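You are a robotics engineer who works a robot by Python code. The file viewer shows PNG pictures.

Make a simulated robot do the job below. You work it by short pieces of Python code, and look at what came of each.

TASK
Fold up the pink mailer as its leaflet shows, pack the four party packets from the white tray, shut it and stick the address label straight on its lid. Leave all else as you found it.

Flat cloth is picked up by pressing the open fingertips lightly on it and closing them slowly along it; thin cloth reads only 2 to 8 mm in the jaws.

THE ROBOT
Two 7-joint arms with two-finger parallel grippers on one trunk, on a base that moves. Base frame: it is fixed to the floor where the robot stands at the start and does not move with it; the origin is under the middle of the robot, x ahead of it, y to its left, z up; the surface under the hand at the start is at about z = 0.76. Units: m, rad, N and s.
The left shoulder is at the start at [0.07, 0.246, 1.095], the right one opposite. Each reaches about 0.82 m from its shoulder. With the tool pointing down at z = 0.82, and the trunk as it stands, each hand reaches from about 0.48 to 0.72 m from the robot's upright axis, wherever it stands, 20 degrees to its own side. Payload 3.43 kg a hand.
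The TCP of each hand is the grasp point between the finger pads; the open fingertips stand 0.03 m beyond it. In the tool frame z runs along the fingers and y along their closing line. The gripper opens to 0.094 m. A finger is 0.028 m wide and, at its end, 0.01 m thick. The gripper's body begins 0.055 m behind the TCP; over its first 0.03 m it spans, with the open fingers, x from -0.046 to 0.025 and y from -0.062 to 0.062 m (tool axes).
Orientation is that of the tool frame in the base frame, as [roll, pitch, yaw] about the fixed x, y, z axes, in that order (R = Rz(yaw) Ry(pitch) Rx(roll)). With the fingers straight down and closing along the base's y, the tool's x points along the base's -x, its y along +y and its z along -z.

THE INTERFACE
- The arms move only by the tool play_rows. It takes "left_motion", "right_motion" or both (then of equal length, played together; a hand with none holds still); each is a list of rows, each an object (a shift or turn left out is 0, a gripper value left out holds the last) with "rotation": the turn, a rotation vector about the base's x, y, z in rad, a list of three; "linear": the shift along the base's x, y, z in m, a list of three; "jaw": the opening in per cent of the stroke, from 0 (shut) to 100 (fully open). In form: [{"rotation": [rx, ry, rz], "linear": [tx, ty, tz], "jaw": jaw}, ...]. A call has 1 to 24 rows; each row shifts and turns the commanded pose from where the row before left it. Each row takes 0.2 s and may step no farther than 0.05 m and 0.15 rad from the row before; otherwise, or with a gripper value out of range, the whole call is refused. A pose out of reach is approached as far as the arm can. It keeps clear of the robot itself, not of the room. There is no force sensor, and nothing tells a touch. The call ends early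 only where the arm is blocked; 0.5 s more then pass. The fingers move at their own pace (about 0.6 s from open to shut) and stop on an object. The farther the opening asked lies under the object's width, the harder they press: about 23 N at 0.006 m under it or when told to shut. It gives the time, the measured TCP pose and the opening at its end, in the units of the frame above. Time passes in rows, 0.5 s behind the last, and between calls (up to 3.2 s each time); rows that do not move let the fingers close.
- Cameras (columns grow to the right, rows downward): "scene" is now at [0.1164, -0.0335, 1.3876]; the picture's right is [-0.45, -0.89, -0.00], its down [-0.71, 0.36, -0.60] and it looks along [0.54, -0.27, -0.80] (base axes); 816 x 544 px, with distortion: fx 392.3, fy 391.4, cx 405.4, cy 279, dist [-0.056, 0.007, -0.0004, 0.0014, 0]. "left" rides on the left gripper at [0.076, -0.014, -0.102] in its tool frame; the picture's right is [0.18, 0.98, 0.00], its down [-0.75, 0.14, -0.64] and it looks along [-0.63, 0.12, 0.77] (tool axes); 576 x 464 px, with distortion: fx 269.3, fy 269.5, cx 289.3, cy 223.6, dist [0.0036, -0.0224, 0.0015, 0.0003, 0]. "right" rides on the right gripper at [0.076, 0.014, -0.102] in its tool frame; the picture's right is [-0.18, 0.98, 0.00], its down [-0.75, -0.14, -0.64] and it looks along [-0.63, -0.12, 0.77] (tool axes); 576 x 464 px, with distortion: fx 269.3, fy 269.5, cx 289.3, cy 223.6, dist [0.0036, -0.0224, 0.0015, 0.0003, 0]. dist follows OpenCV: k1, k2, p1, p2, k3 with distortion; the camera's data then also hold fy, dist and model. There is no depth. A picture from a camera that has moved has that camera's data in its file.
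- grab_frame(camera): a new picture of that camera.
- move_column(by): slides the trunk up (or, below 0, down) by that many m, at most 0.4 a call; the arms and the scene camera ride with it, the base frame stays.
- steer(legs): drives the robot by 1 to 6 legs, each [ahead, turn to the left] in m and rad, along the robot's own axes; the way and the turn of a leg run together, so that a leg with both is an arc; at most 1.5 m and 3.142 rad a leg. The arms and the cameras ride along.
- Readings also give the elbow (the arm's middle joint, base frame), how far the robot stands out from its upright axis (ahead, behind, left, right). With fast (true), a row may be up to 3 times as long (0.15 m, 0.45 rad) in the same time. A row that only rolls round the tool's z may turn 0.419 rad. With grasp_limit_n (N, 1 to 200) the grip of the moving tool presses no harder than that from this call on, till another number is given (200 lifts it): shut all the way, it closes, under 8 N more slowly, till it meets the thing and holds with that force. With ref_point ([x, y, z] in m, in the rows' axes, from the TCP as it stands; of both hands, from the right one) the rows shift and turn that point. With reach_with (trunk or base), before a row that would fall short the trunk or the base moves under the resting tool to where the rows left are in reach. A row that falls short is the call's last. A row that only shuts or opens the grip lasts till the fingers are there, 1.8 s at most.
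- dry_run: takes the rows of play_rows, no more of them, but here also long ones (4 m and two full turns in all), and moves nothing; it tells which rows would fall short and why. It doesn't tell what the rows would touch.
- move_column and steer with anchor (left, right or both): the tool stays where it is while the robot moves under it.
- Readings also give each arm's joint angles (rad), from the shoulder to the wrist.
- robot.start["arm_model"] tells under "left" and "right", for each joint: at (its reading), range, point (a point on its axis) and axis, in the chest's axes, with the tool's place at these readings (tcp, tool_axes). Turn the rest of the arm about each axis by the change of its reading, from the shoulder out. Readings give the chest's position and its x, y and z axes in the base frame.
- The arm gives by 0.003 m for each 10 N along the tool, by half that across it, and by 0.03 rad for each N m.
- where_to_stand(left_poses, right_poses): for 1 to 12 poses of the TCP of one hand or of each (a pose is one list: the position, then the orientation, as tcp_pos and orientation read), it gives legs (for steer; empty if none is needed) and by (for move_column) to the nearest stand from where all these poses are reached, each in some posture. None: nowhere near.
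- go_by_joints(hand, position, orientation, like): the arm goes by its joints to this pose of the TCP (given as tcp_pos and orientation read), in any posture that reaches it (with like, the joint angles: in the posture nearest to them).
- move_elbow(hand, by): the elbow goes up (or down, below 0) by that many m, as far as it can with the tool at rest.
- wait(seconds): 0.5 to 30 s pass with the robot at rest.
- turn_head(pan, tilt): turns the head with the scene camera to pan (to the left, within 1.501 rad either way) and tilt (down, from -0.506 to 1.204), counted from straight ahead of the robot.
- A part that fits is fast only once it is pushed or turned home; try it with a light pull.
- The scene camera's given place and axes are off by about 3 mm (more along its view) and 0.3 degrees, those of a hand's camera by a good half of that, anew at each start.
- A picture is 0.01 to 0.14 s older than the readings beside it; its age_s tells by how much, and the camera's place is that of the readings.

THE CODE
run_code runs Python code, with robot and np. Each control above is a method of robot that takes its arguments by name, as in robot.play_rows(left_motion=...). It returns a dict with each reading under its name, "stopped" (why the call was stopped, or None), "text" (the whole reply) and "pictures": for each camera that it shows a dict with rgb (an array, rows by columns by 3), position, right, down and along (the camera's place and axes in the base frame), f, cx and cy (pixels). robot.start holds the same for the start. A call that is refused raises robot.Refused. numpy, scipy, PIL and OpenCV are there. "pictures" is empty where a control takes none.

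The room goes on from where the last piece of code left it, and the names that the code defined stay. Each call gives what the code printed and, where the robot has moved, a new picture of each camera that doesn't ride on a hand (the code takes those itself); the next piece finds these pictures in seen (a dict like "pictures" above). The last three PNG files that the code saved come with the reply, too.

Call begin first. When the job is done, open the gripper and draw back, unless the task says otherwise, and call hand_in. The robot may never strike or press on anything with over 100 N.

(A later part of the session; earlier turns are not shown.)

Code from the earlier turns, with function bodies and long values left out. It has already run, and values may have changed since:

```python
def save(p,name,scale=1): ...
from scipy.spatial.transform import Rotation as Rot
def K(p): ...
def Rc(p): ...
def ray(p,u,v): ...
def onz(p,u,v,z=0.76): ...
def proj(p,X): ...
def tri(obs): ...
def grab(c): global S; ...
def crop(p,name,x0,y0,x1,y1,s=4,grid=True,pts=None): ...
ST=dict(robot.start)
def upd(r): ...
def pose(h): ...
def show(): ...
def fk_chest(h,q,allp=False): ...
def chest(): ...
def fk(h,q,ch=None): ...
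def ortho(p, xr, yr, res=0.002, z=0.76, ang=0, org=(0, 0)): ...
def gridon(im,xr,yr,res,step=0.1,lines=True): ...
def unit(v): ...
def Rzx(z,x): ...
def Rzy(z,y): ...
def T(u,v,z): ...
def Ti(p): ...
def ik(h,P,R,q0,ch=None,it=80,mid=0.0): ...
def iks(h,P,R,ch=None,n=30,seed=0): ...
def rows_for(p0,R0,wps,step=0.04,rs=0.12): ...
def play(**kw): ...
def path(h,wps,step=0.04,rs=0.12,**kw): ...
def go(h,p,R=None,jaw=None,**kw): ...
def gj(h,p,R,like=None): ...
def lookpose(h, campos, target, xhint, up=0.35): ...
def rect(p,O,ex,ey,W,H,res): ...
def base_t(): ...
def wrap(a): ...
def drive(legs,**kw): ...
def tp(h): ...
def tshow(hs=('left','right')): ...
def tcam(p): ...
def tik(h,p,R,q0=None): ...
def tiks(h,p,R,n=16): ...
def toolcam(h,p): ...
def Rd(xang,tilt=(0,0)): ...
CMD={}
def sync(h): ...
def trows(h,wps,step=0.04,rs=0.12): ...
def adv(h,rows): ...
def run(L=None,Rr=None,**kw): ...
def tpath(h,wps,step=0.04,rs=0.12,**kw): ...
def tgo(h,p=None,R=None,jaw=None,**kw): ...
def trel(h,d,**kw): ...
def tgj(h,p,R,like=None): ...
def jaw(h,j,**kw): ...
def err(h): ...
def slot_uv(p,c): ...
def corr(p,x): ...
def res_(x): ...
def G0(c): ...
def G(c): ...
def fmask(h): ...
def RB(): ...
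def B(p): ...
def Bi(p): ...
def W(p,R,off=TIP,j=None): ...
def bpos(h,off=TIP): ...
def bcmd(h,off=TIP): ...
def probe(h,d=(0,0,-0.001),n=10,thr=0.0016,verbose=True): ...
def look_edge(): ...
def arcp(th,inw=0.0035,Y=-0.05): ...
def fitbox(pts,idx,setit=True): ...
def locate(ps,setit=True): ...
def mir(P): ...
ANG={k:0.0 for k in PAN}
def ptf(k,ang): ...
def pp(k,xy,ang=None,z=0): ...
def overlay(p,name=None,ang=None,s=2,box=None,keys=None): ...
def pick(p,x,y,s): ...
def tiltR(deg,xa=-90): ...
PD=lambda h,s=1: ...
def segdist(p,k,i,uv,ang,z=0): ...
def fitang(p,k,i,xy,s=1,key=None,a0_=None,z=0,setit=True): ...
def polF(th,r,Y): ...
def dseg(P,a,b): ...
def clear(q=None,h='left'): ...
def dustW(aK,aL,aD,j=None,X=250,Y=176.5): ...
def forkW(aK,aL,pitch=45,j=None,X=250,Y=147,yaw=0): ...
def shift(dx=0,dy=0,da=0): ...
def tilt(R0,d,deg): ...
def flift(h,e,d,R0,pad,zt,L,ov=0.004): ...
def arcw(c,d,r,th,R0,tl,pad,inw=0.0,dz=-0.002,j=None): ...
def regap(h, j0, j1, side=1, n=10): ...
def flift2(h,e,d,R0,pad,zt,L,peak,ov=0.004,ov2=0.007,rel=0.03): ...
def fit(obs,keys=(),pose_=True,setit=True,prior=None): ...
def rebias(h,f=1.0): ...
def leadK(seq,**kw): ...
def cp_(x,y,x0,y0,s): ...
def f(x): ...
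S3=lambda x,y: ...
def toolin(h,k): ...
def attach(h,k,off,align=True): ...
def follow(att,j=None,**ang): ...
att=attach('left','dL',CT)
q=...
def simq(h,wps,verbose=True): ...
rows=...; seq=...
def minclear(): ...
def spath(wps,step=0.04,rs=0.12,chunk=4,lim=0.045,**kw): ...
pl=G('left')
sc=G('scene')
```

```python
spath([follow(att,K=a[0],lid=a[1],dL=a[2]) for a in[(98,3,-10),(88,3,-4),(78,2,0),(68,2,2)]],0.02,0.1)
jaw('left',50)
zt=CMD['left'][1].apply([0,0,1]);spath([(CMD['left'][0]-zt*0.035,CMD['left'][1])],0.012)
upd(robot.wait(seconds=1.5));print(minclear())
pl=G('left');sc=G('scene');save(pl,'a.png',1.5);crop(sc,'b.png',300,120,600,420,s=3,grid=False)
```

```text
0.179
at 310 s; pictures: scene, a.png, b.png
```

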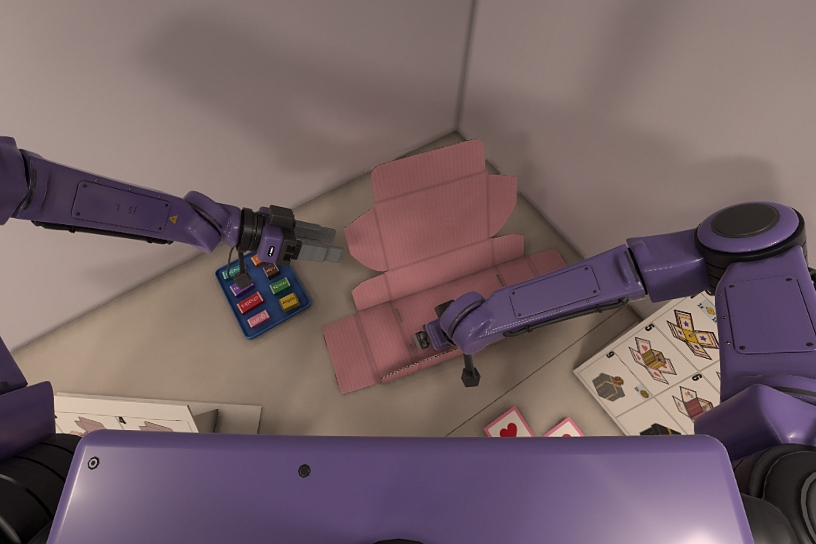

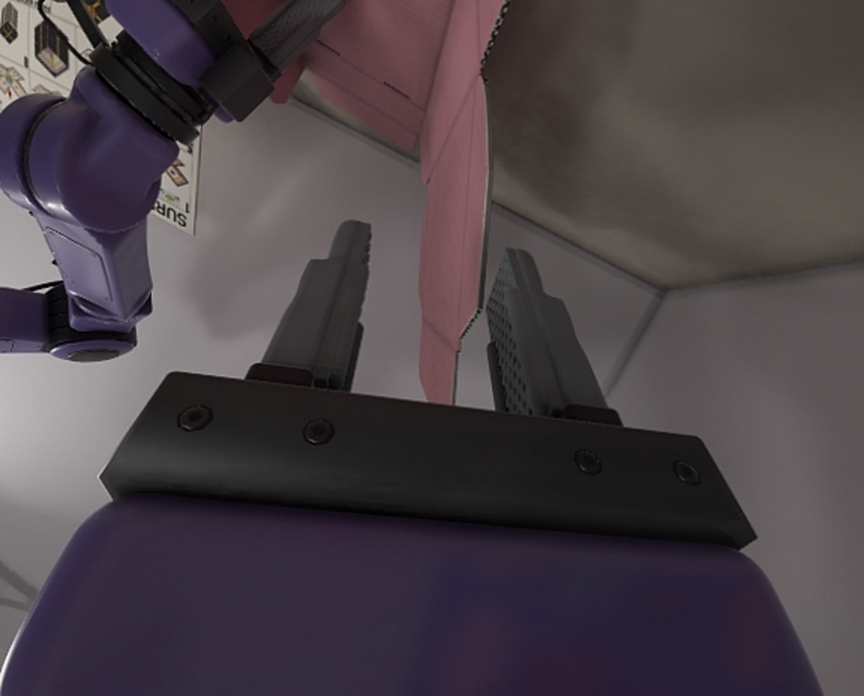

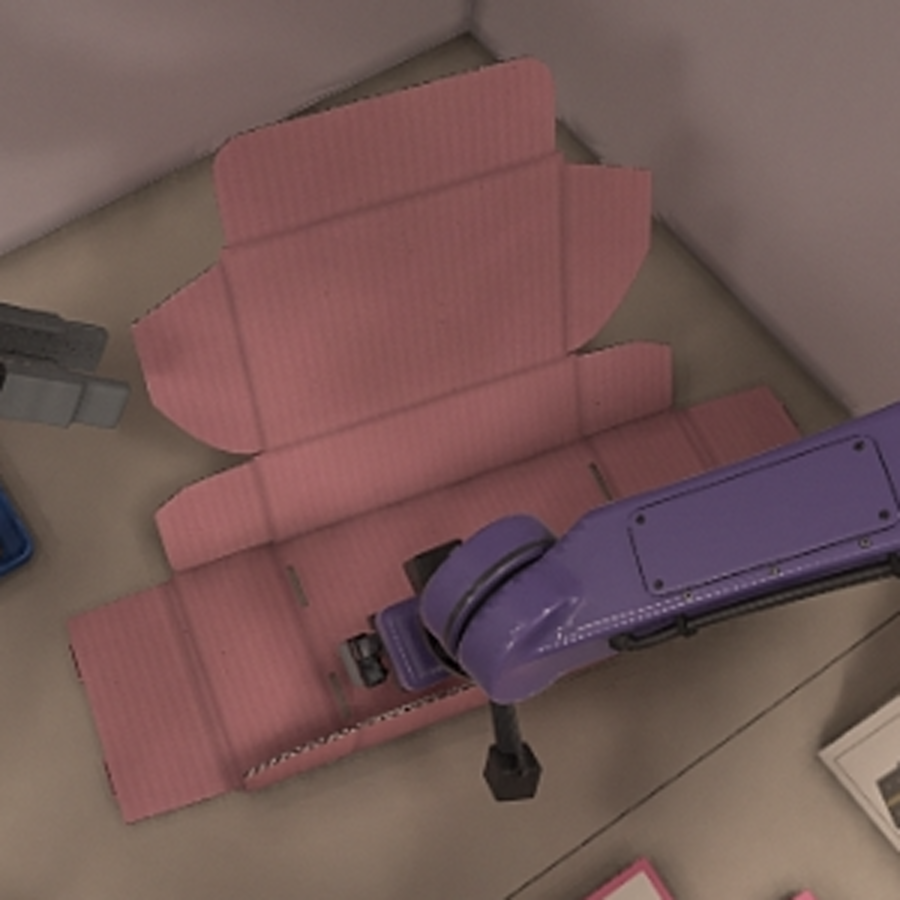

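```python
obs=[(sc,'iL',(74,273.5),S3(68,621),1),(sc,'iL',(-74,273.5),S3(126,823),1),(sc,'iR',(74,-273.5),S3(769,387),1),(sc,'base',(42,116.6),S3(297,585),1),(sc,'base',(42,-116.6),S3(601,480),1),
(sc,'lid',(305,111.5),S3(220,249),1),(sc,'lid',(305,-111.5),S3(561,153),1),(sc,'dL',(278,175.5),S3(133,324),1),(sc,'dL',(220,175.5),S3(152,402),1),(sc,'lid',(154,-111.5),S3(567,352),1),(sc,'lid',(154,111.5),S3(262,452),1),(sc,'dR',(278,-175.5),S3(651,171),1),(sc,'eKL',(134,195),S3(156,513),1),(sc,'eKR',(134,-195),S3(670,348),1),
(pl,'lid',(154,111.5),(482,77),1.5),(pl,'lid',(305,-111.5),(421,318),1.5),(pl,'dL',(278,175.5),(477,313),1.5),(pl,'lid',(305,111.5),(457,351),1.5)]
ANG.update(K=58,lid=0,dL=0)
fit(obs,keys=['K','lid','dL']);overlay(pl,'a.png',s=1.5)
```

```text
box [ 0.559 -0.676] -13.07 d [0.5 0.3 0.2] {'K': np.float64(57.4), 'lid': np.float64(7.9), 'dL': np.float64(4.4)} res [-0.4 -2.8  0.5 -0.2 -3.  -1.2  0.5  0.4 -0.9  2.5  1.7  2.8  0.2  2.7 -0.4  1.2  1.5  0.9 -2.   2.4  2.4 -1.4 -0.4 -0.3 -1.  -0.8 -0.4 -1.  -2.1  3.9  1.3
 -1.1  1.3 -1.2  1.2 -1.7]
at 310 s; pictures: a.png
```

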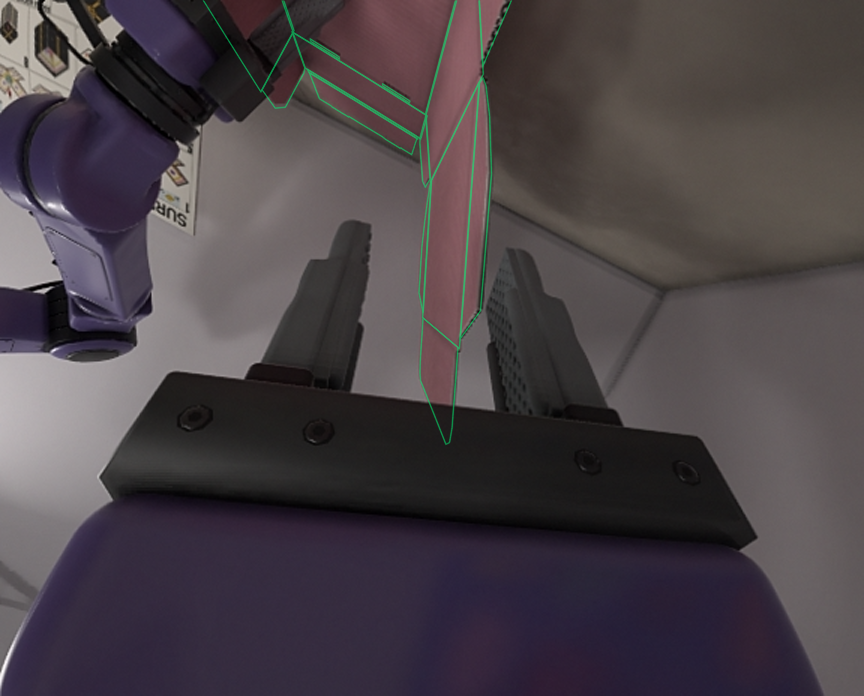

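```python
bK=unit([0.45,0.55,0.70]);RK=Rzx(-bK,[1,0,0]);print(RK.as_matrix().T)
def support(R,n,opening=0.0):
    # fingertip corner (tool frame) that stands out most along n (box frame)
    c=[np.array([x,y,0.03]) for x in(-0.013,0.013) for y in(-0.009-opening/2,0.009+opening/2)]
    return max(c,key=lambda v:R.apply(v)@n)
def pushK(th,r=0.058,Y=0.085,R=RK,gap=0.0):
    t=np.radians(th);nf=np.array([-np.sin(t),0,np.cos(t)])
    return W(np.array([0.0795+r*np.cos(t),Y,-0.001+r*np.sin(t)])-nf*(0.001+gap),R,support(R,nf))
appr=[W([0.17,0.24,0.13],Rzx(-unit([0.3,0.6,0.7]),[0.6,0.5,-0.6]),j=0),W([0.19,0.20,0.07],RK),W([0.18,0.09,0.04],RK)]
simq('left',appr+[pushK(t) for t in(57,70,85,100,115,130,140)])
```

```text
[[ 0.8925 -0.2787 -0.3547]
 [-0.     -0.7863  0.6178]
 [-0.4511 -0.5514 -0.7018]]
[ 0.792 -0.465  0.914] [ 2.02  0.41  0.15  1.57 -2.84  0.95  0.16] e 0.0001 clr 0.177 wrist [0.88, -0.36, 1.05] elb [0.74, -0.23, 1.33]
[ 0.806 -0.511  0.854] [ 1.68  0.15  0.1   1.07 -2.84  1.31 -0.75] e 0.0002 clr 0.152 wrist [0.91, -0.43, 0.99] elb [0.73, -0.31, 1.24]
[ 0.772 -0.616  0.824] [ 1.45 -0.06  0.13  0.68 -2.81  1.33 -0.55] e 0.0 clr 0.123 wrist [0.88, -0.53, 0.96] elb [0.69, -0.36, 1.18]
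[ 0.716 -0.605  0.821] [ 1.6  -0.05  0.2   1.08 -2.69  1.07 -0.6 ] e 0.0 clr 0.146 wrist [0.82, -0.52, 0.95] elb [0.7, -0.36, 1.22]
[ 0.705 -0.602  0.827] [ 1.65 -0.04  0.22  1.16 -2.67  1.02 -0.6 ] e 0.0 clr 0.151 wrist [0.81, -0.52, 0.96] elb [0.7, -0.36, 1.23]
[ 0.691 -0.599  0.83 ] [ 1.68 -0.04  0.24  1.24 -2.64  0.97 -0.61] e 0.0 clr 0.155 wrist [0.8, -0.52, 0.96] elb [0.7, -0.36, 1.25]
[ 0.673 -0.609  0.841] [ 1.73 -0.06  0.26  1.3  -2.6   0.92 -0.59] e 0.0 clr 0.16 wrist [0.78, -0.53, 0.97] elb [0.7, -0.37, 1.26]
[ 0.658 -0.606  0.837] [ 1.73 -0.05  0.28  1.35 -2.57  0.87 -0.61] e 0.0 clr 0.16 wrist [0.77, -0.52, 0.97] elb [0.7, -0.37, 1.26]
[ 0.646 -0.603  0.829] [ 1.72 -0.05  0.29  1.38 -2.55  0.82 -0.62] e 0.0 clr 0.159 wrist [0.75, -0.52, 0.96] elb [0.7, -0.37, 1.25]
[ 0.639 -0.601  0.822] [ 1.7  -0.05  0.3   1.39 -2.54  0.8  -0.63] e 0.0001 clr 0.157 wrist [0.75, -0.52, 0.96] elb [0.7, -0.37, 1.25]
at 310 s; pictures: none, as the robot has not moved
```

```python
tshow(['left']);tiks('left',*pushK(100)[:2])
rows=trows('left',appr);print(len(rows),robot.dry_run(left_motion=rows[:24])['text'])
```

```text
left tcp [ 0.7483 -0.4925  0.9517] x [-0.17  0.6  -0.78] z [-0.34 -0.78 -0.52] open 0.0465 q [2.07, 0.64, 0.26, 1.85, -2.49, 0.74, 0.77] elb [ 0.75 -0.17  1.33]
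    left [1.05, 0.49, 1.54, 1.3, 1.76, 1.07, 0.35] elb [ 0.72 -0.22  1.11]
    left [1.11, 0.49, 1.45, 1.3, -0.74, -1.02, -2.26] elb [ 0.73 -0.23  1.12]
    left [1.75, -0.22, 0.07, 1.3, -2.36, 1.05, -0.75] elb [ 0.67 -0.4   1.26]
    left [1.74, -0.15, 0.16, 1.3, 1.21, -0.99, 2.98] elb [ 0.68 -0.38  1.26]
20 every row is in reach
at 310 s; pictures: scene
```

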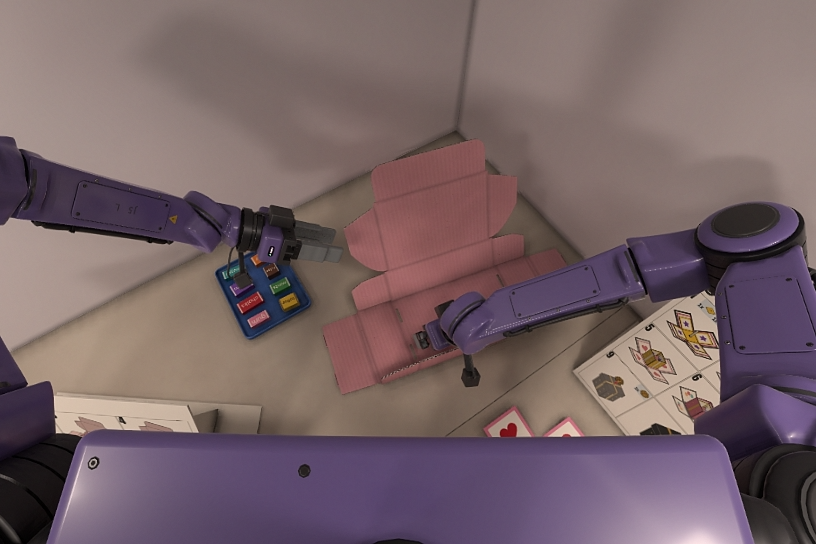

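```python
rebias('left',0.7)
spath(appr,chunk=8);print(err('left'))
spath([pushK(t) for t in(57,70,85,100)],step=0.012,chunk=12);print(err('left'),err('right'));tshow()
ANG.update(K=102,lid=5)
pl=G('left');sc=G('scene');overlay(pl,'a.png',s=1.5);overlay(sc,'b.png',s=3,box=(300,120,600,420))
```

```text
(array([-0.0013,  0.0008, -0.0036]), array([-0.003, -0.   ,  0.   ]))
(array([-0.0003, -0.0016,  0.0009]), array([-0.005, -0.003,  0.002])) (array([0.0003, 0.003 , 0.0044]), array([-0.001,  0.   ,  0.003]))
left tcp [ 0.6723 -0.6106  0.8419] x [ 0.81 -0.47 -0.35] z [-0.56 -0.44 -0.7 ] open 0.0 q [1.76, -0.23, 0.06, 1.31, -2.33, 1.06, -0.77] elb [ 0.67 -0.4   1.26]
right tcp [ 0.542  -0.6225  0.7946] x [-0.94  0.15 -0.31] z [ 0.3  -0.05 -0.95] open 0.0932 q [1.38, 0.53, 0.91, 2.0, -2.2, -1.09, 1.78] elb [ 0.34 -0.84  1.17]
at 318 s; pictures: scene, a.png, b.png
```

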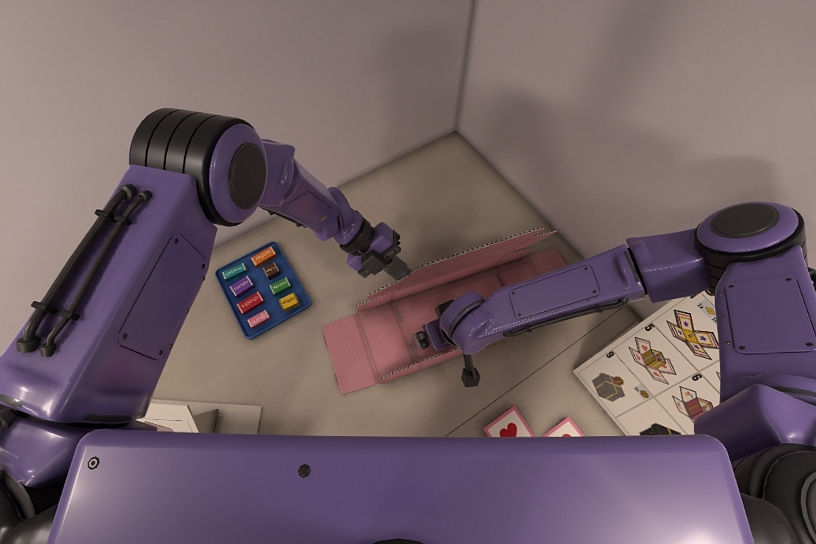

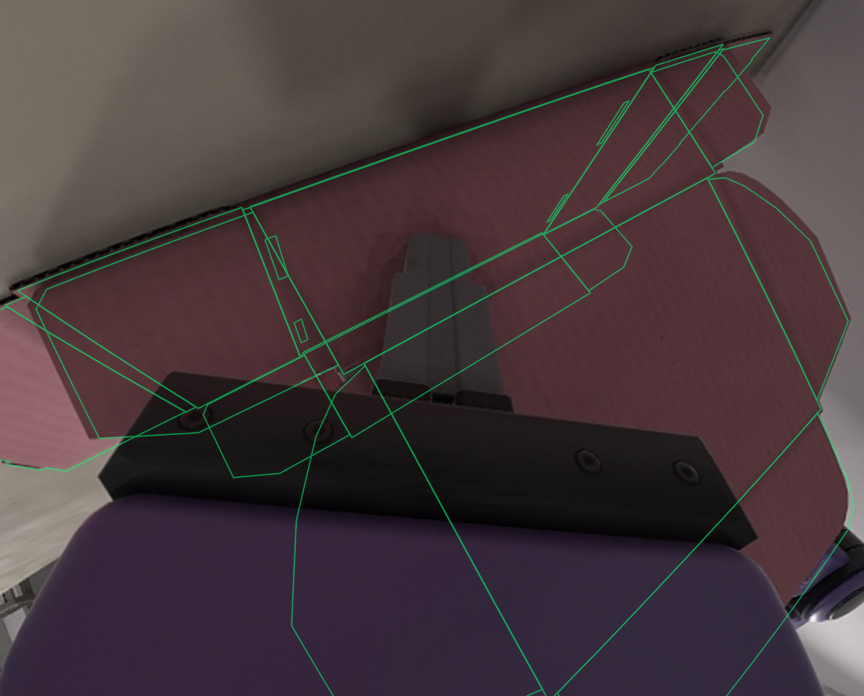

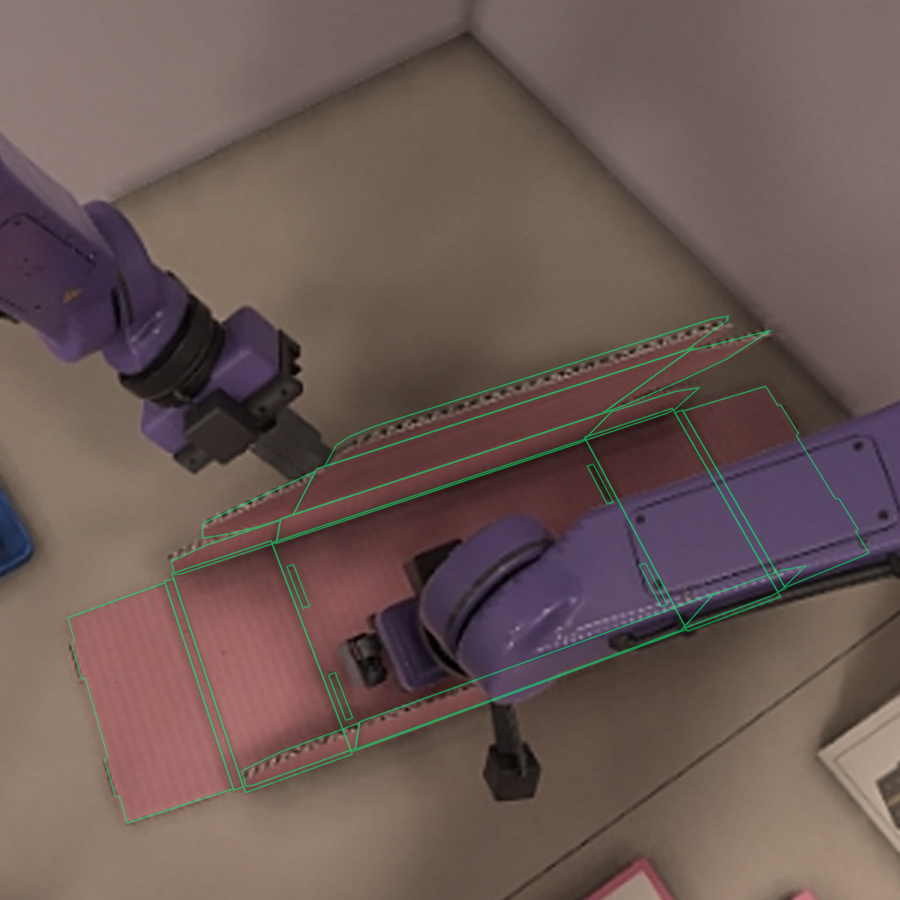

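```python
spath([pushK(t,r=0.056) for t in(110,120,128)],step=0.008,chunk=12);print(err('left'),err('right'))
spath([pushK(t,r=0.056) for t in(135,142)],step=0.006,chunk=12);print(err('left'),err('right'))
ANG.update(K=141,lid=-30)
pl1=G('left');sc1=G('scene');overlay(pl1,'a.png',s=1.5);overlay(sc1,'b.png',s=3,box=(300,120,600,420))
spath([pushK(t,r=0.056) for t in(125,110,95,82)]+[pushK(82,r=0.056,gap=0.02)],step=0.015,chunk=12)
upd(robot.wait(seconds=1))
ANG.update(K=90,lid=-10)
pl=G('left');sc=G('scene');overlay(pl,'c.png',s=1.5)
```

```text
(array([ 0.0021, -0.0013,  0.003 ]), array([-0.008,  0.002,  0.007])) (array([0.0003, 0.003 , 0.0044]), array([-0.001, -0.001,  0.003]))
(array([ 0.0028, -0.0015,  0.0048]), array([-0.01 ,  0.006,  0.006])) (array([0.0003, 0.003 , 0.0044]), array([-0.001, -0.001,  0.003]))
at 324 s; pictures: scene, a.png, b.png, c.png
```

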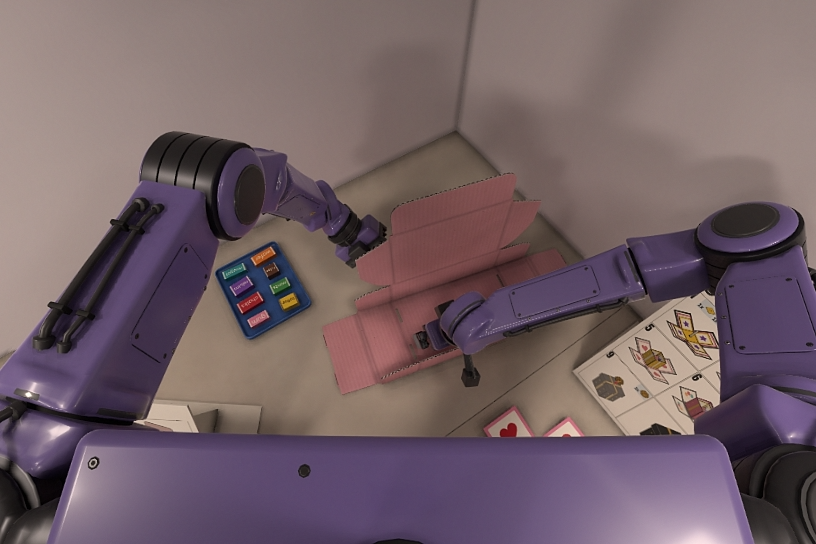

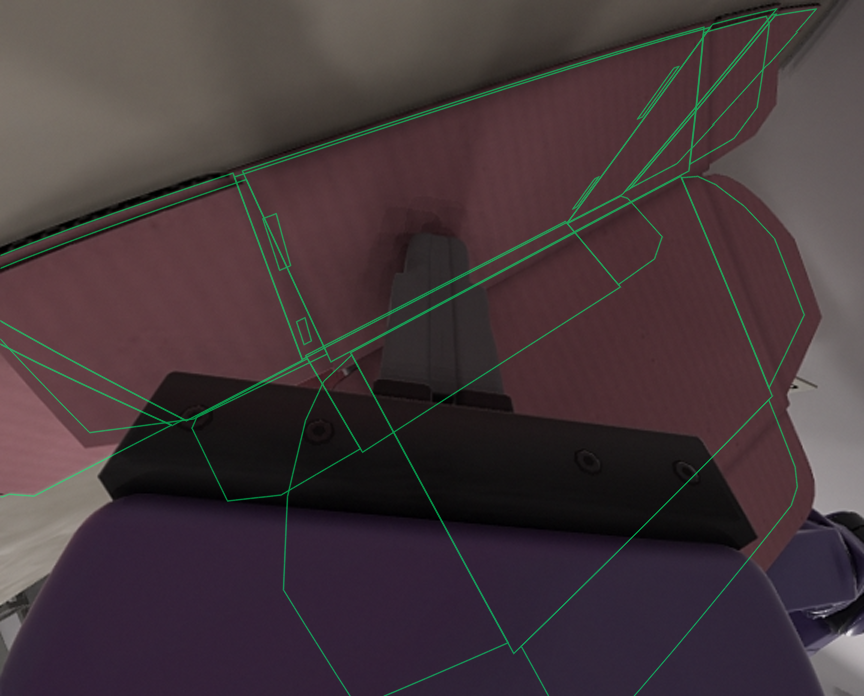

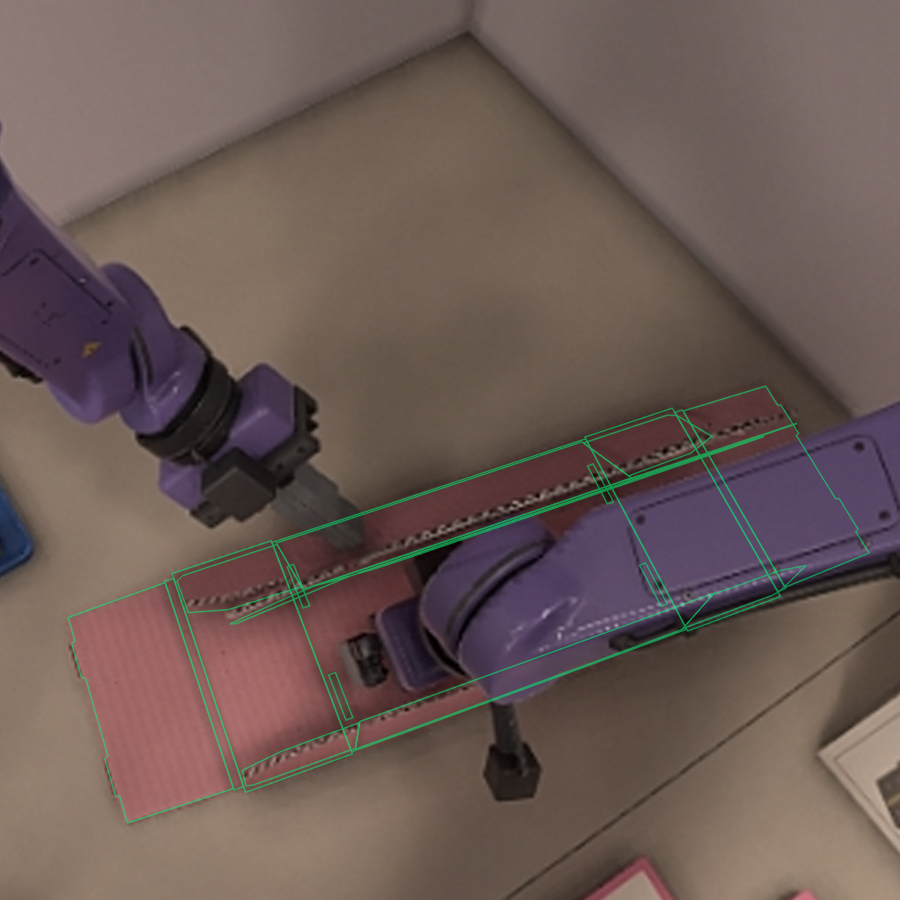

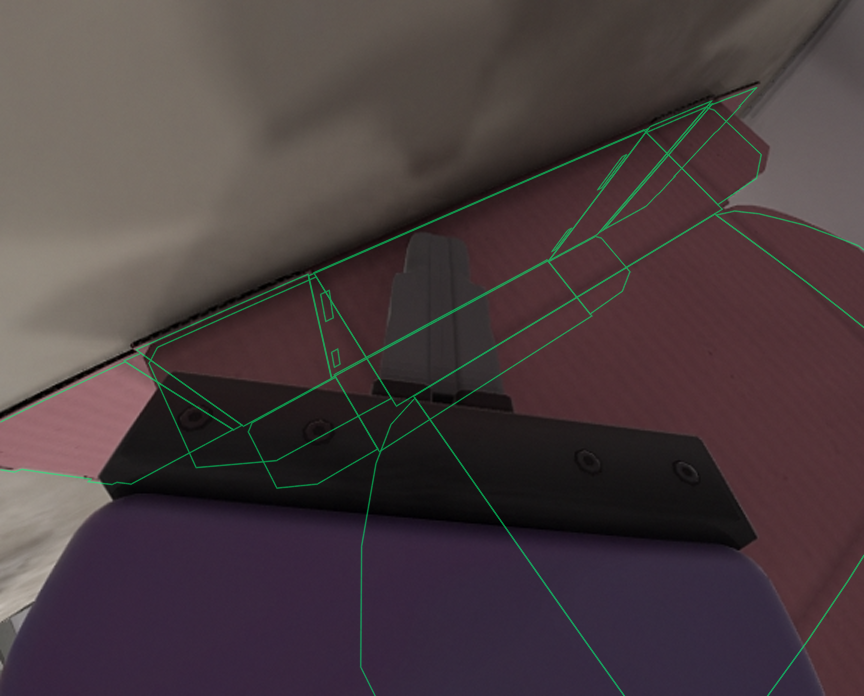

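```python
A=dict(ANG)
ANG.update(K=135,lid=-25);fit([(pl1,'eKR',(134,-195),(777,100),1.5,-2),(pl1,'eKL',(134,195),(82,447),1.5,-2),(pl1,'lid',(154,-111.5),(706,174),1.5,-2),(pl1,'dR',(278,-175.5),(822,318),1.5,-2),(pl1,'base',3-2,(450,97),1.5,-2)],keys=['K','lid'],prior=[1,1,2,.01,.01],setit=False)
ANG.update(A);fit([(pl,'eKR',(134,-195),(770,148),1.5,-2),(pl,'lid',(154,-111.5),(722,208),1.5,-2),(pl,'base',1,(450,212),1.5,-2)],keys=['K'],prior=[1,1,2,.01],setit=False)
overlay(sc,'b.png',s=3,box=(300,120,600,420),ang={'K':86,'lid':-4})
```

```text
box [ 0.5606 -0.6765] -12.69 d [ 1.5 -0.5  0.4] {'K': np.float64(132.6), 'lid': np.float64(-19.4)} res [ 0.4  1.7  0.3  1.  -0.2 -0.6 -0.  -0.6 -0.3]
box [ 0.559  -0.6764] -12.43 d [-0.  -0.4  0.6] {'K': np.float64(87.6)} res [-1.9 -0.8  0.6 -0.3  0.8]
at 324 s; pictures: b.png
```

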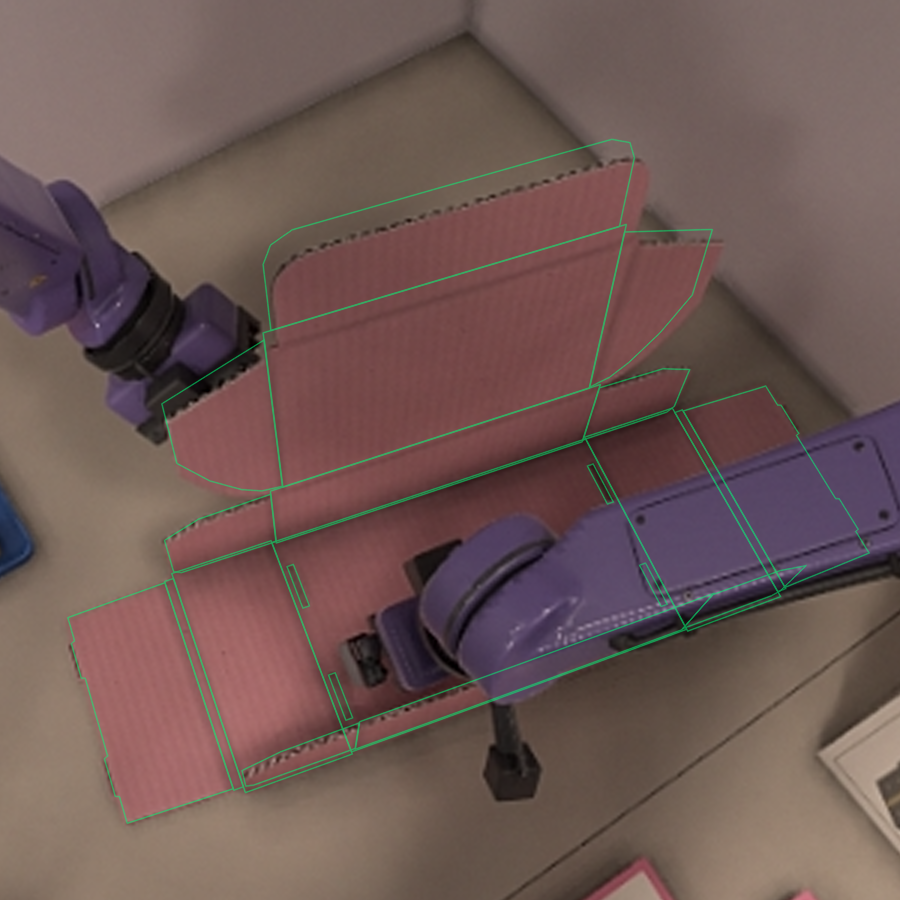

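```python
spath([pushK(t,r=0.056) for t in(85,100,115,128,136,142,146.5)],step=0.01,chunk=24);print(err('left'),err('right'))
spath([pushK(t,r=0.056) for t in(130,112,95,82)]+[pushK(82,r=0.056,gap=0.02)],step=0.015,chunk=24)
upd(robot.wait(seconds=1))
ANG.update(K=89,lid=-4,dL=4)
pl=G('left');sc=G('scene');overlay(pl,'a.png',s=1.5);overlay(sc,'b.png',s=3,box=(300,120,600,420))
```

```text
(array([ 0.0055, -0.0007,  0.0063]), array([-0.009,  0.   ,  0.006])) (array([0.0003, 0.003 , 0.0043]), array([0.001, 0.   , 0.004]))
at 330 s; pictures: scene, a.png, b.png
```

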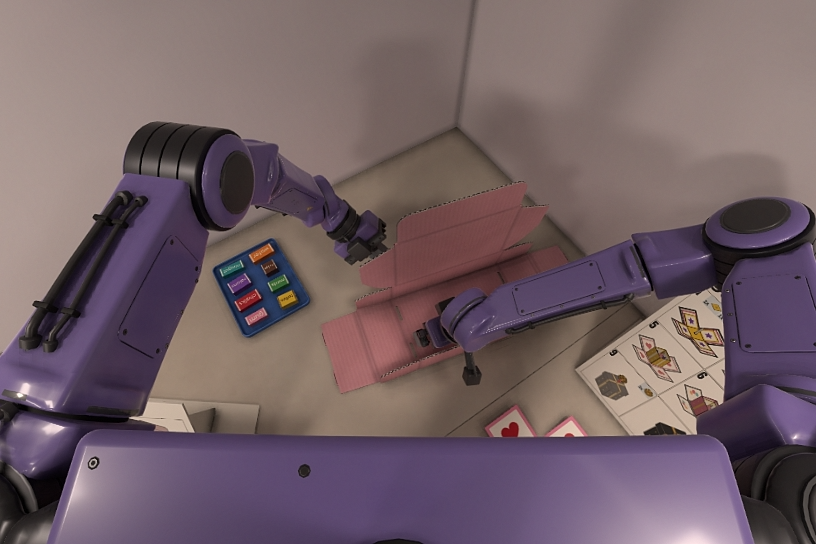

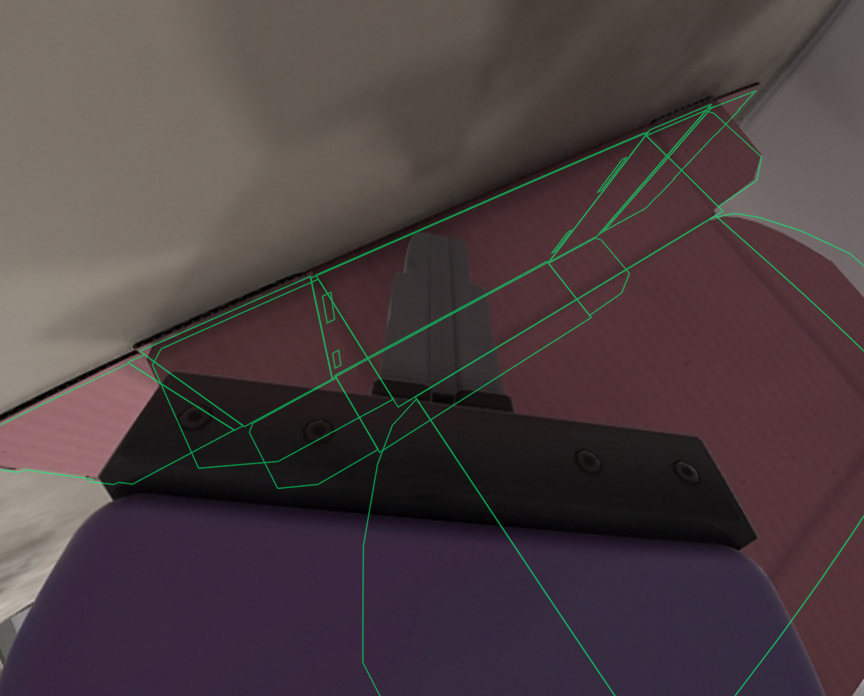

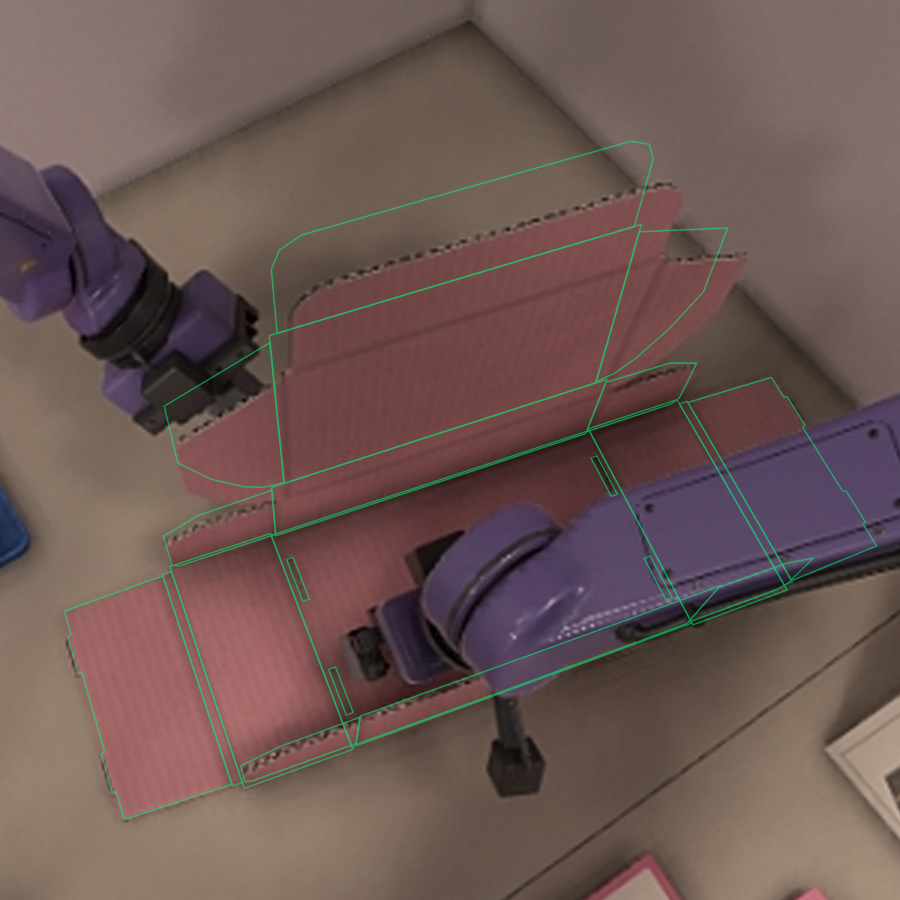

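```python
ANG.update(K=91,lid=1,dL=3)
def pushE(fb,s,phi,b,xh,r=0.056,z=0.044,gap=0.0):
    # fb=+1 back ear, -1 front ear; s=+1 left, -1 right
    t=np.radians(phi);d=np.array([-fb*np.sin(t),s*np.cos(t),0]);n=np.array([-fb*np.cos(t),-s*np.sin(t),0])
    R=Rzx(-unit(b),xh);return W(np.array([fb*0.0795,s*0.120,z])+r*d-n*(0.001+gap),R,support(R,n))
def bEL(phi): 
    t=np.clip((phi-10)/70,0,1);return (1-t)*np.array([0.1,0.66,0.75])+t*np.array([-0.33,0.42,0.84])
out=[W([0.13,0.14,0.06],RK),W([0.14,0.21,0.08],Rzx(-unit([0.3,0.62,0.72]),[0.6,0.6,-0.5])),W([0.12,0.21,0.07],Rzx(-unit([0.1,0.66,0.75]),[0,1,0]))]
simq('left',out+[pushE(1,1,p,bEL(p),[0,1,0]) for p in(-5,20,45,70,95,120,140)])
rows=trows('left',out);print(len(rows),robot.dry_run(left_motion=rows[:24])['text']);print(ST['chest position'])
```

```text
[ 0.734 -0.556  0.844] [ 1.78 -0.08  0.    1.31 -2.49  1.19 -0.83] e 0.0 clr 0.152 wrist [0.84, -0.47, 0.98] elb [0.7, -0.37, 1.26]
[ 0.756 -0.487  0.864] [ 1.94 -0.07 -0.16  1.61 -2.2   1.18 -0.24] e 0.0 clr 0.163 wrist [0.84, -0.38, 1.0] elb [0.69, -0.35, 1.3]
[ 0.731 -0.48   0.855] [ 1.99 -0.13 -0.15  1.86 -1.74  1.04  0.16] e 0.0 clr 0.166 wrist [0.78, -0.36, 1.0] elb [0.68, -0.37, 1.32]
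[ 0.697 -0.517  0.836] [ 1.95 -0.21 -0.06  1.84 -1.59  0.96  0.15] e 0.0 clr 0.164 wrist [0.74, -0.4, 0.98] elb [0.67, -0.39, 1.3]
[ 0.674 -0.495  0.821] [ 1.93 -0.22 -0.04  1.95 -1.37  0.93 -0.11] e 0.0 clr 0.141 wrist [0.71, -0.38, 0.97] elb [0.66, -0.39, 1.3]
[ 0.647 -0.504  0.825] [ 2.01 -0.38  0.06  2.08 -0.9   0.88 -0.44] e 0.0001 clr 0.12 wrist [0.65, -0.4, 0.98] elb [0.62, -0.42, 1.32]
[ 0.625 -0.521  0.829] [ 2.05 -0.38  0.25  2.12 -0.33  0.77 -0.94] e 0.0002 clr 0.133 wrist [0.59, -0.42, 0.99] elb [0.61, -0.42, 1.32]
[ 0.598 -0.541  0.824] [ 2.   -0.38  0.38  2.09 -0.    0.8  -1.27] e 0.0002 clr 0.159 wrist [0.55, -0.45, 0.98] elb [0.61, -0.42, 1.31]
[ 0.599 -0.565  0.824] [ 1.99 -0.38  0.4   2.02  0.08  0.74 -1.32] e 0.0002 clr 0.167 wrist [0.56, -0.47, 0.98] elb [0.61, -0.43, 1.31]
[ 0.608 -0.582  0.824] [ 1.99 -0.38  0.4   1.95  0.13  0.68 -1.34] e 0.0002 clr 0.167 wrist [0.56, -0.49, 0.98] elb [0.61, -0.43, 1.31]
17 every row is in reach
[0.1699, -0.4157, 1.2276]
at 330 s; pictures: scene
```

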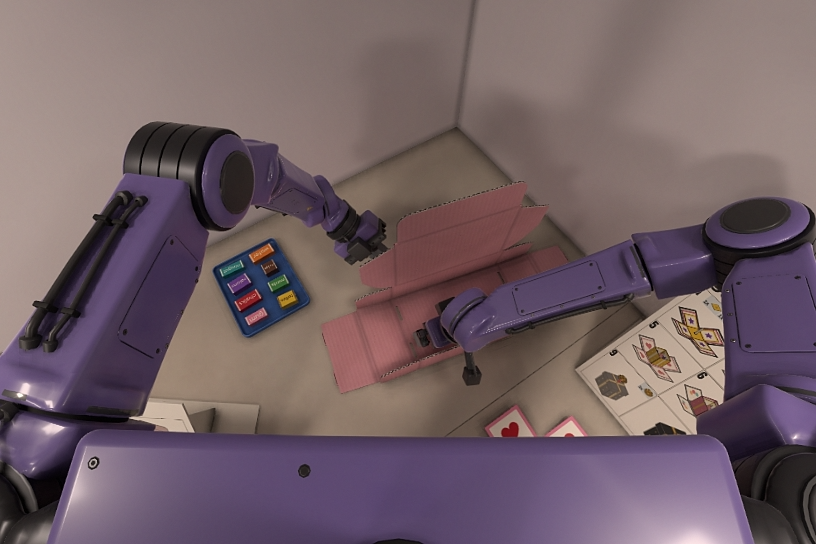

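```python
def lowoff(R,opening=0.094):
    # mid point of the lowest fingertip edge
    x=0.013*np.sign(-R.apply([1,0,0])[2]) if abs(R.apply([1,0,0])[2])>0.01 else 0
    return np.array([x,0,0.03])
def press(h,X,Y,R,ov=0.0045,z0=0.012):
    off=lowoff(R);tpath(h,[W([X,Y,z0],R,off)],step=0.03);rebias(h,0.6)
    tpath(h,[W([X,Y,0.002],R,off)],step=0.005);tpath(h,[W([X,Y,-ov],R,off)],step=0.0025);print(h,'press',err(h)[0],bpos(h,off).round(4))
spath(out,chunk=9)
trel('right',[0,0,0.016],step=0.005)
Rh=tiltR(10,180);press('right',-0.015,-0.05,Rh)
rebias('left',0.6)
spath([pushE(1,1,p,bEL(p),[0,1,0]) for p in(-12,0,15,30,45,60,75,90,105,120,132,142)],step=0.015,chunk=12);print(err('left'));tshow()
ANG['eKL']=140
pl1=G('left');overlay(pl1,'a.png',s=1.5)
spath([pushE(1,1,p,bEL(p),[0,1,0]) for p in(120,95,70)],step=0.02,chunk=12);upd(robot.wait(seconds=0.5))
ANG['eKL']=90
pl=G('left');overlay(pl,'b.png',s=1.5)
```

```text
right press [ 0.0003 -0.0002  0.0049] [-0.0147 -0.0501  0.0004]
!! stopped in row 10 (left hand): the arm was blocked; the commanded pose is now the measured one ['stopped in row 10 (left hand): the arm was blocked; the commanded pose is now the measured one']
Traceback (most recent call last):
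  File "code76", line 13, in <module>
    spath([pushE(1,1,p,bEL(p),[0,1,0]) for p in(-12,0,15,30,45,60,75,90,105,120,132,142)],step=0.015,chunk=12);print(err('left'));tshow()
    ~~~~~^^^^^^^^^^^^^^^^^^^^^^^^^^^^^^^^^^^^^^^^^^^^^^^^^^^^^^^^^^^^^^^^^^^^^^^^^^^^^^^^^^^^^^^^^^^^^^^^^^^^^
  File "code66", line 7, in spath
    run(rows[i:i+chunk],None,**kw);m=minclear()
    ~~~^^^^^^^^^^^^^^^^^^^^^^^^^^^
  File "code25", line 21, in run
    raise RuntimeError('motion ended early')
RuntimeError: motion ended early
at 346 s; pictures: scene
```

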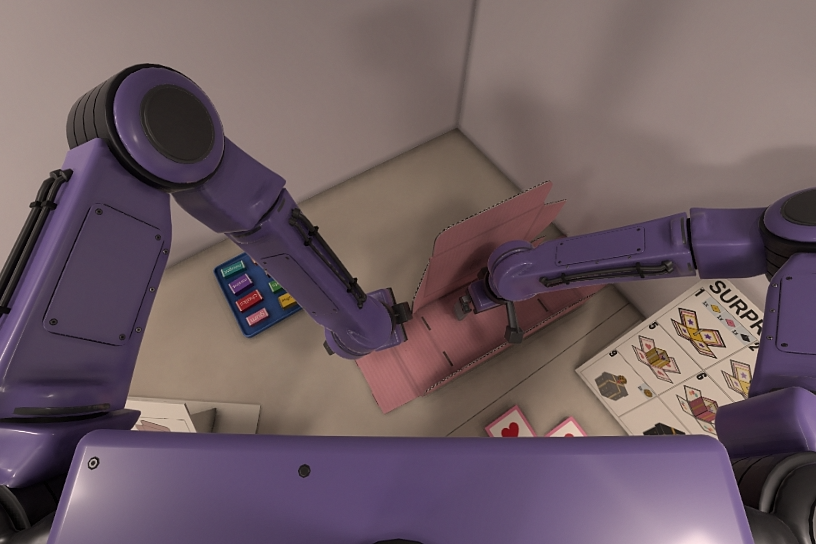

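```python
tshow();print(bpos('left'),bpos('right'),err('right'))
pl=G('left');pr=G('right');sc=G('scene');save(pl,'a.png',1.6);save(pr,'b.png',1.6);crop(sc,'c.png',320,150,660,440,s=3,grid=False)
```

```text
left tcp [ 0.6045 -0.5524  0.8286] x [ 0.36  0.86 -0.37] z [ 0.23 -0.46 -0.85] open 0.0 q [1.87, -0.09, 0.51, 2.04, 0.18, 0.84, -1.78] elb [ 0.68 -0.38  1.29]
right tcp [ 0.5425 -0.72    0.7964] x [-0.96  0.22 -0.16] z [ 0.16 -0.02 -0.99] open 0.0931 q [1.55, 0.67, 0.83, 1.89, -1.82, -0.9, 1.34] elb [ 0.31 -0.87  1.2 ]
[0.0264 0.1186 0.0403] [-0.0011 -0.0461  0.0041] (array([0.0021, 0.003 , 0.0064]), array([0.018, 0.006, 0.003]))
at 346 s; pictures: a.png, b.png, c.png
```

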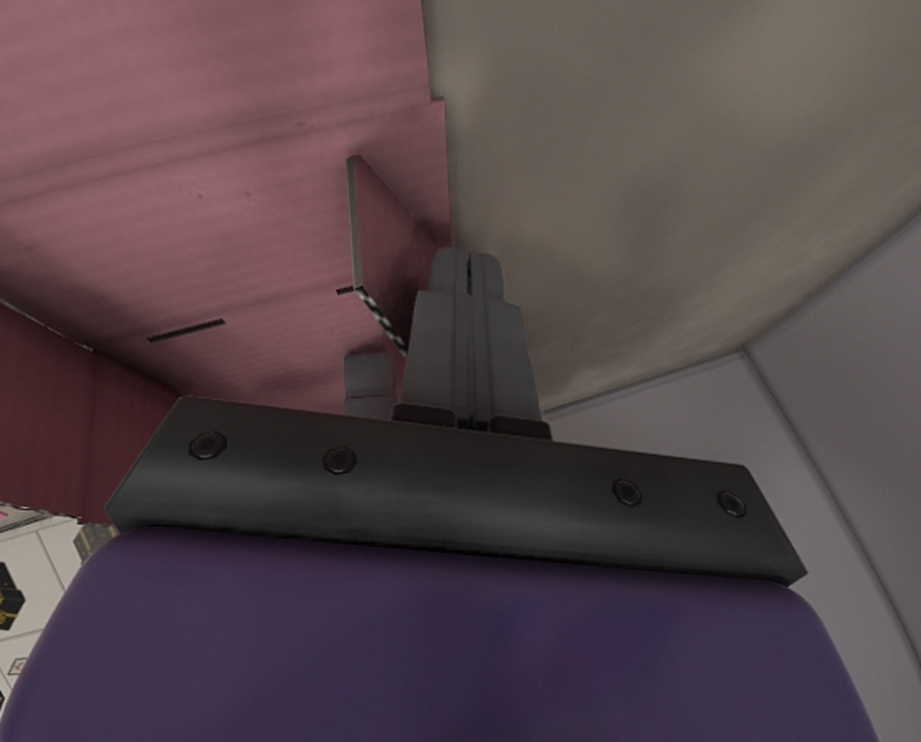

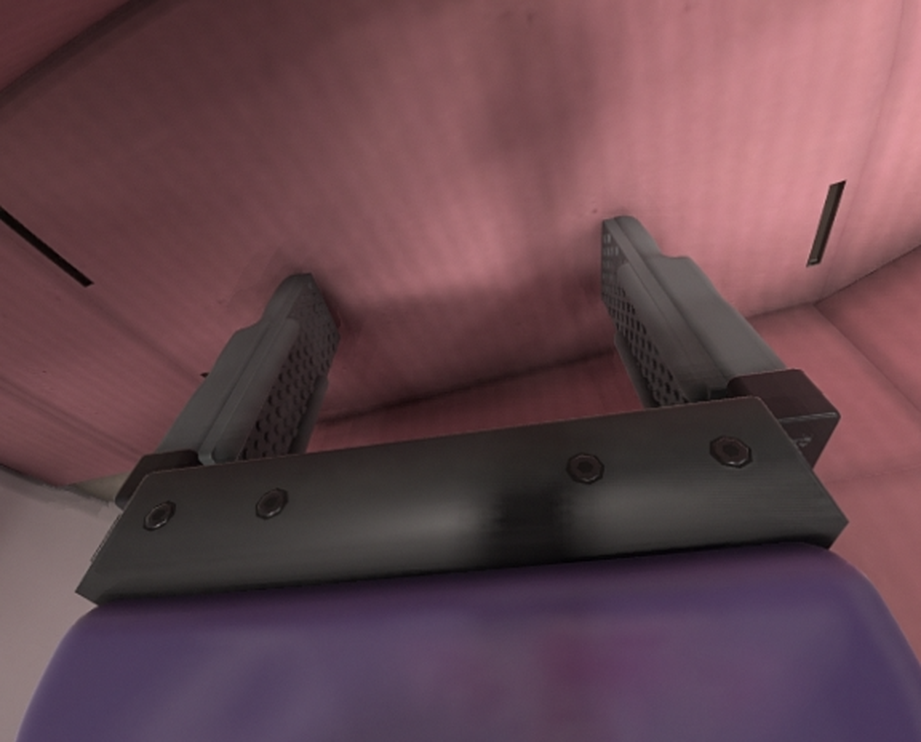

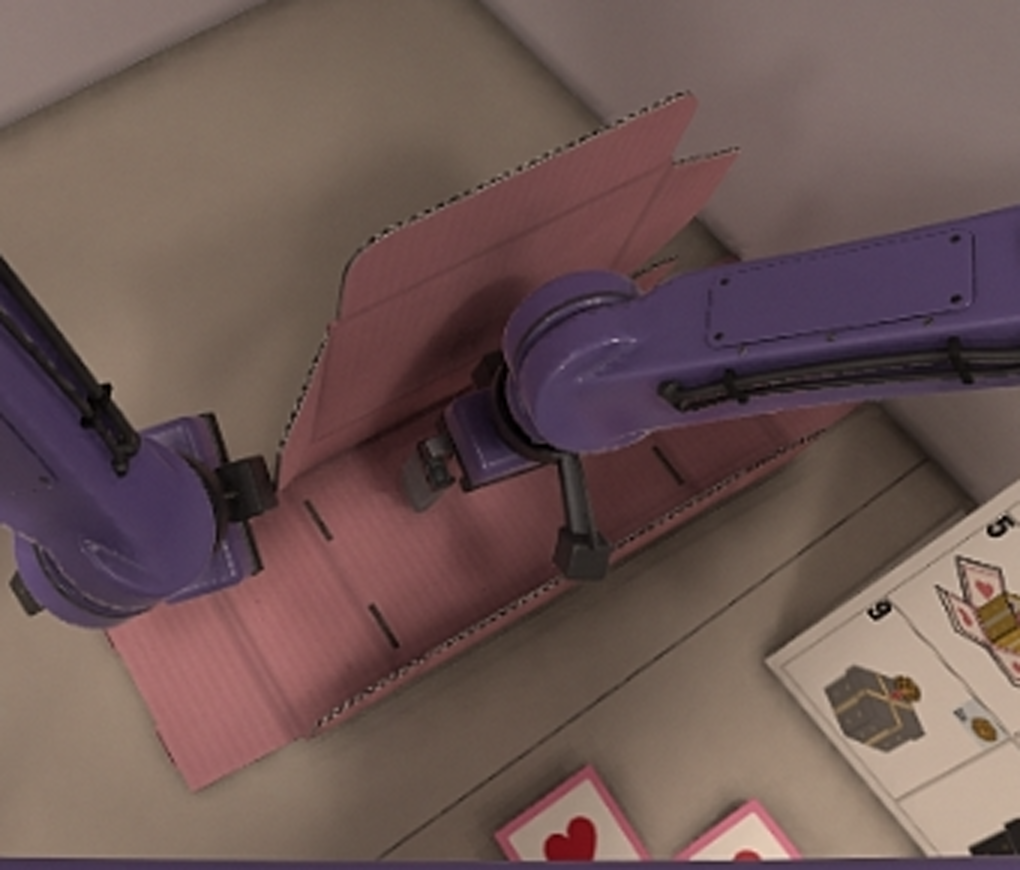

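```python
spath([(CMD['left'][0]+RB().apply([0.01,0.035,0.015]),CMD['left'][1])],step=0.01)
spath([(CMD['left'][0]+RB().apply([-0.02,0.02,0.04]),CMD['left'][1])],step=0.02)
trel('right',[0,0,0.015],step=0.005);print(err('right'),err('left'),base_t())
pl=G('left');pr=G('right');sc=G('scene');save(pl,'a.png',2);save(pr,'b.png',1.5);crop(sc,'c.png',320,150,660,440,s=3,grid=False)
```

```text
(array([ 0.0024, -0.0004,  0.0038]), array([0.015, 0.003, 0.007])) (array([ 0.0034, -0.0056,  0.    ]), array([-0.005,  0.002,  0.004])) (np.float64(0.27748167606792584), np.float64(-0.3580690568124181), np.float64(-33.258708365633055))
at 349 s; pictures: scene, a.png, b.png, c.png
```

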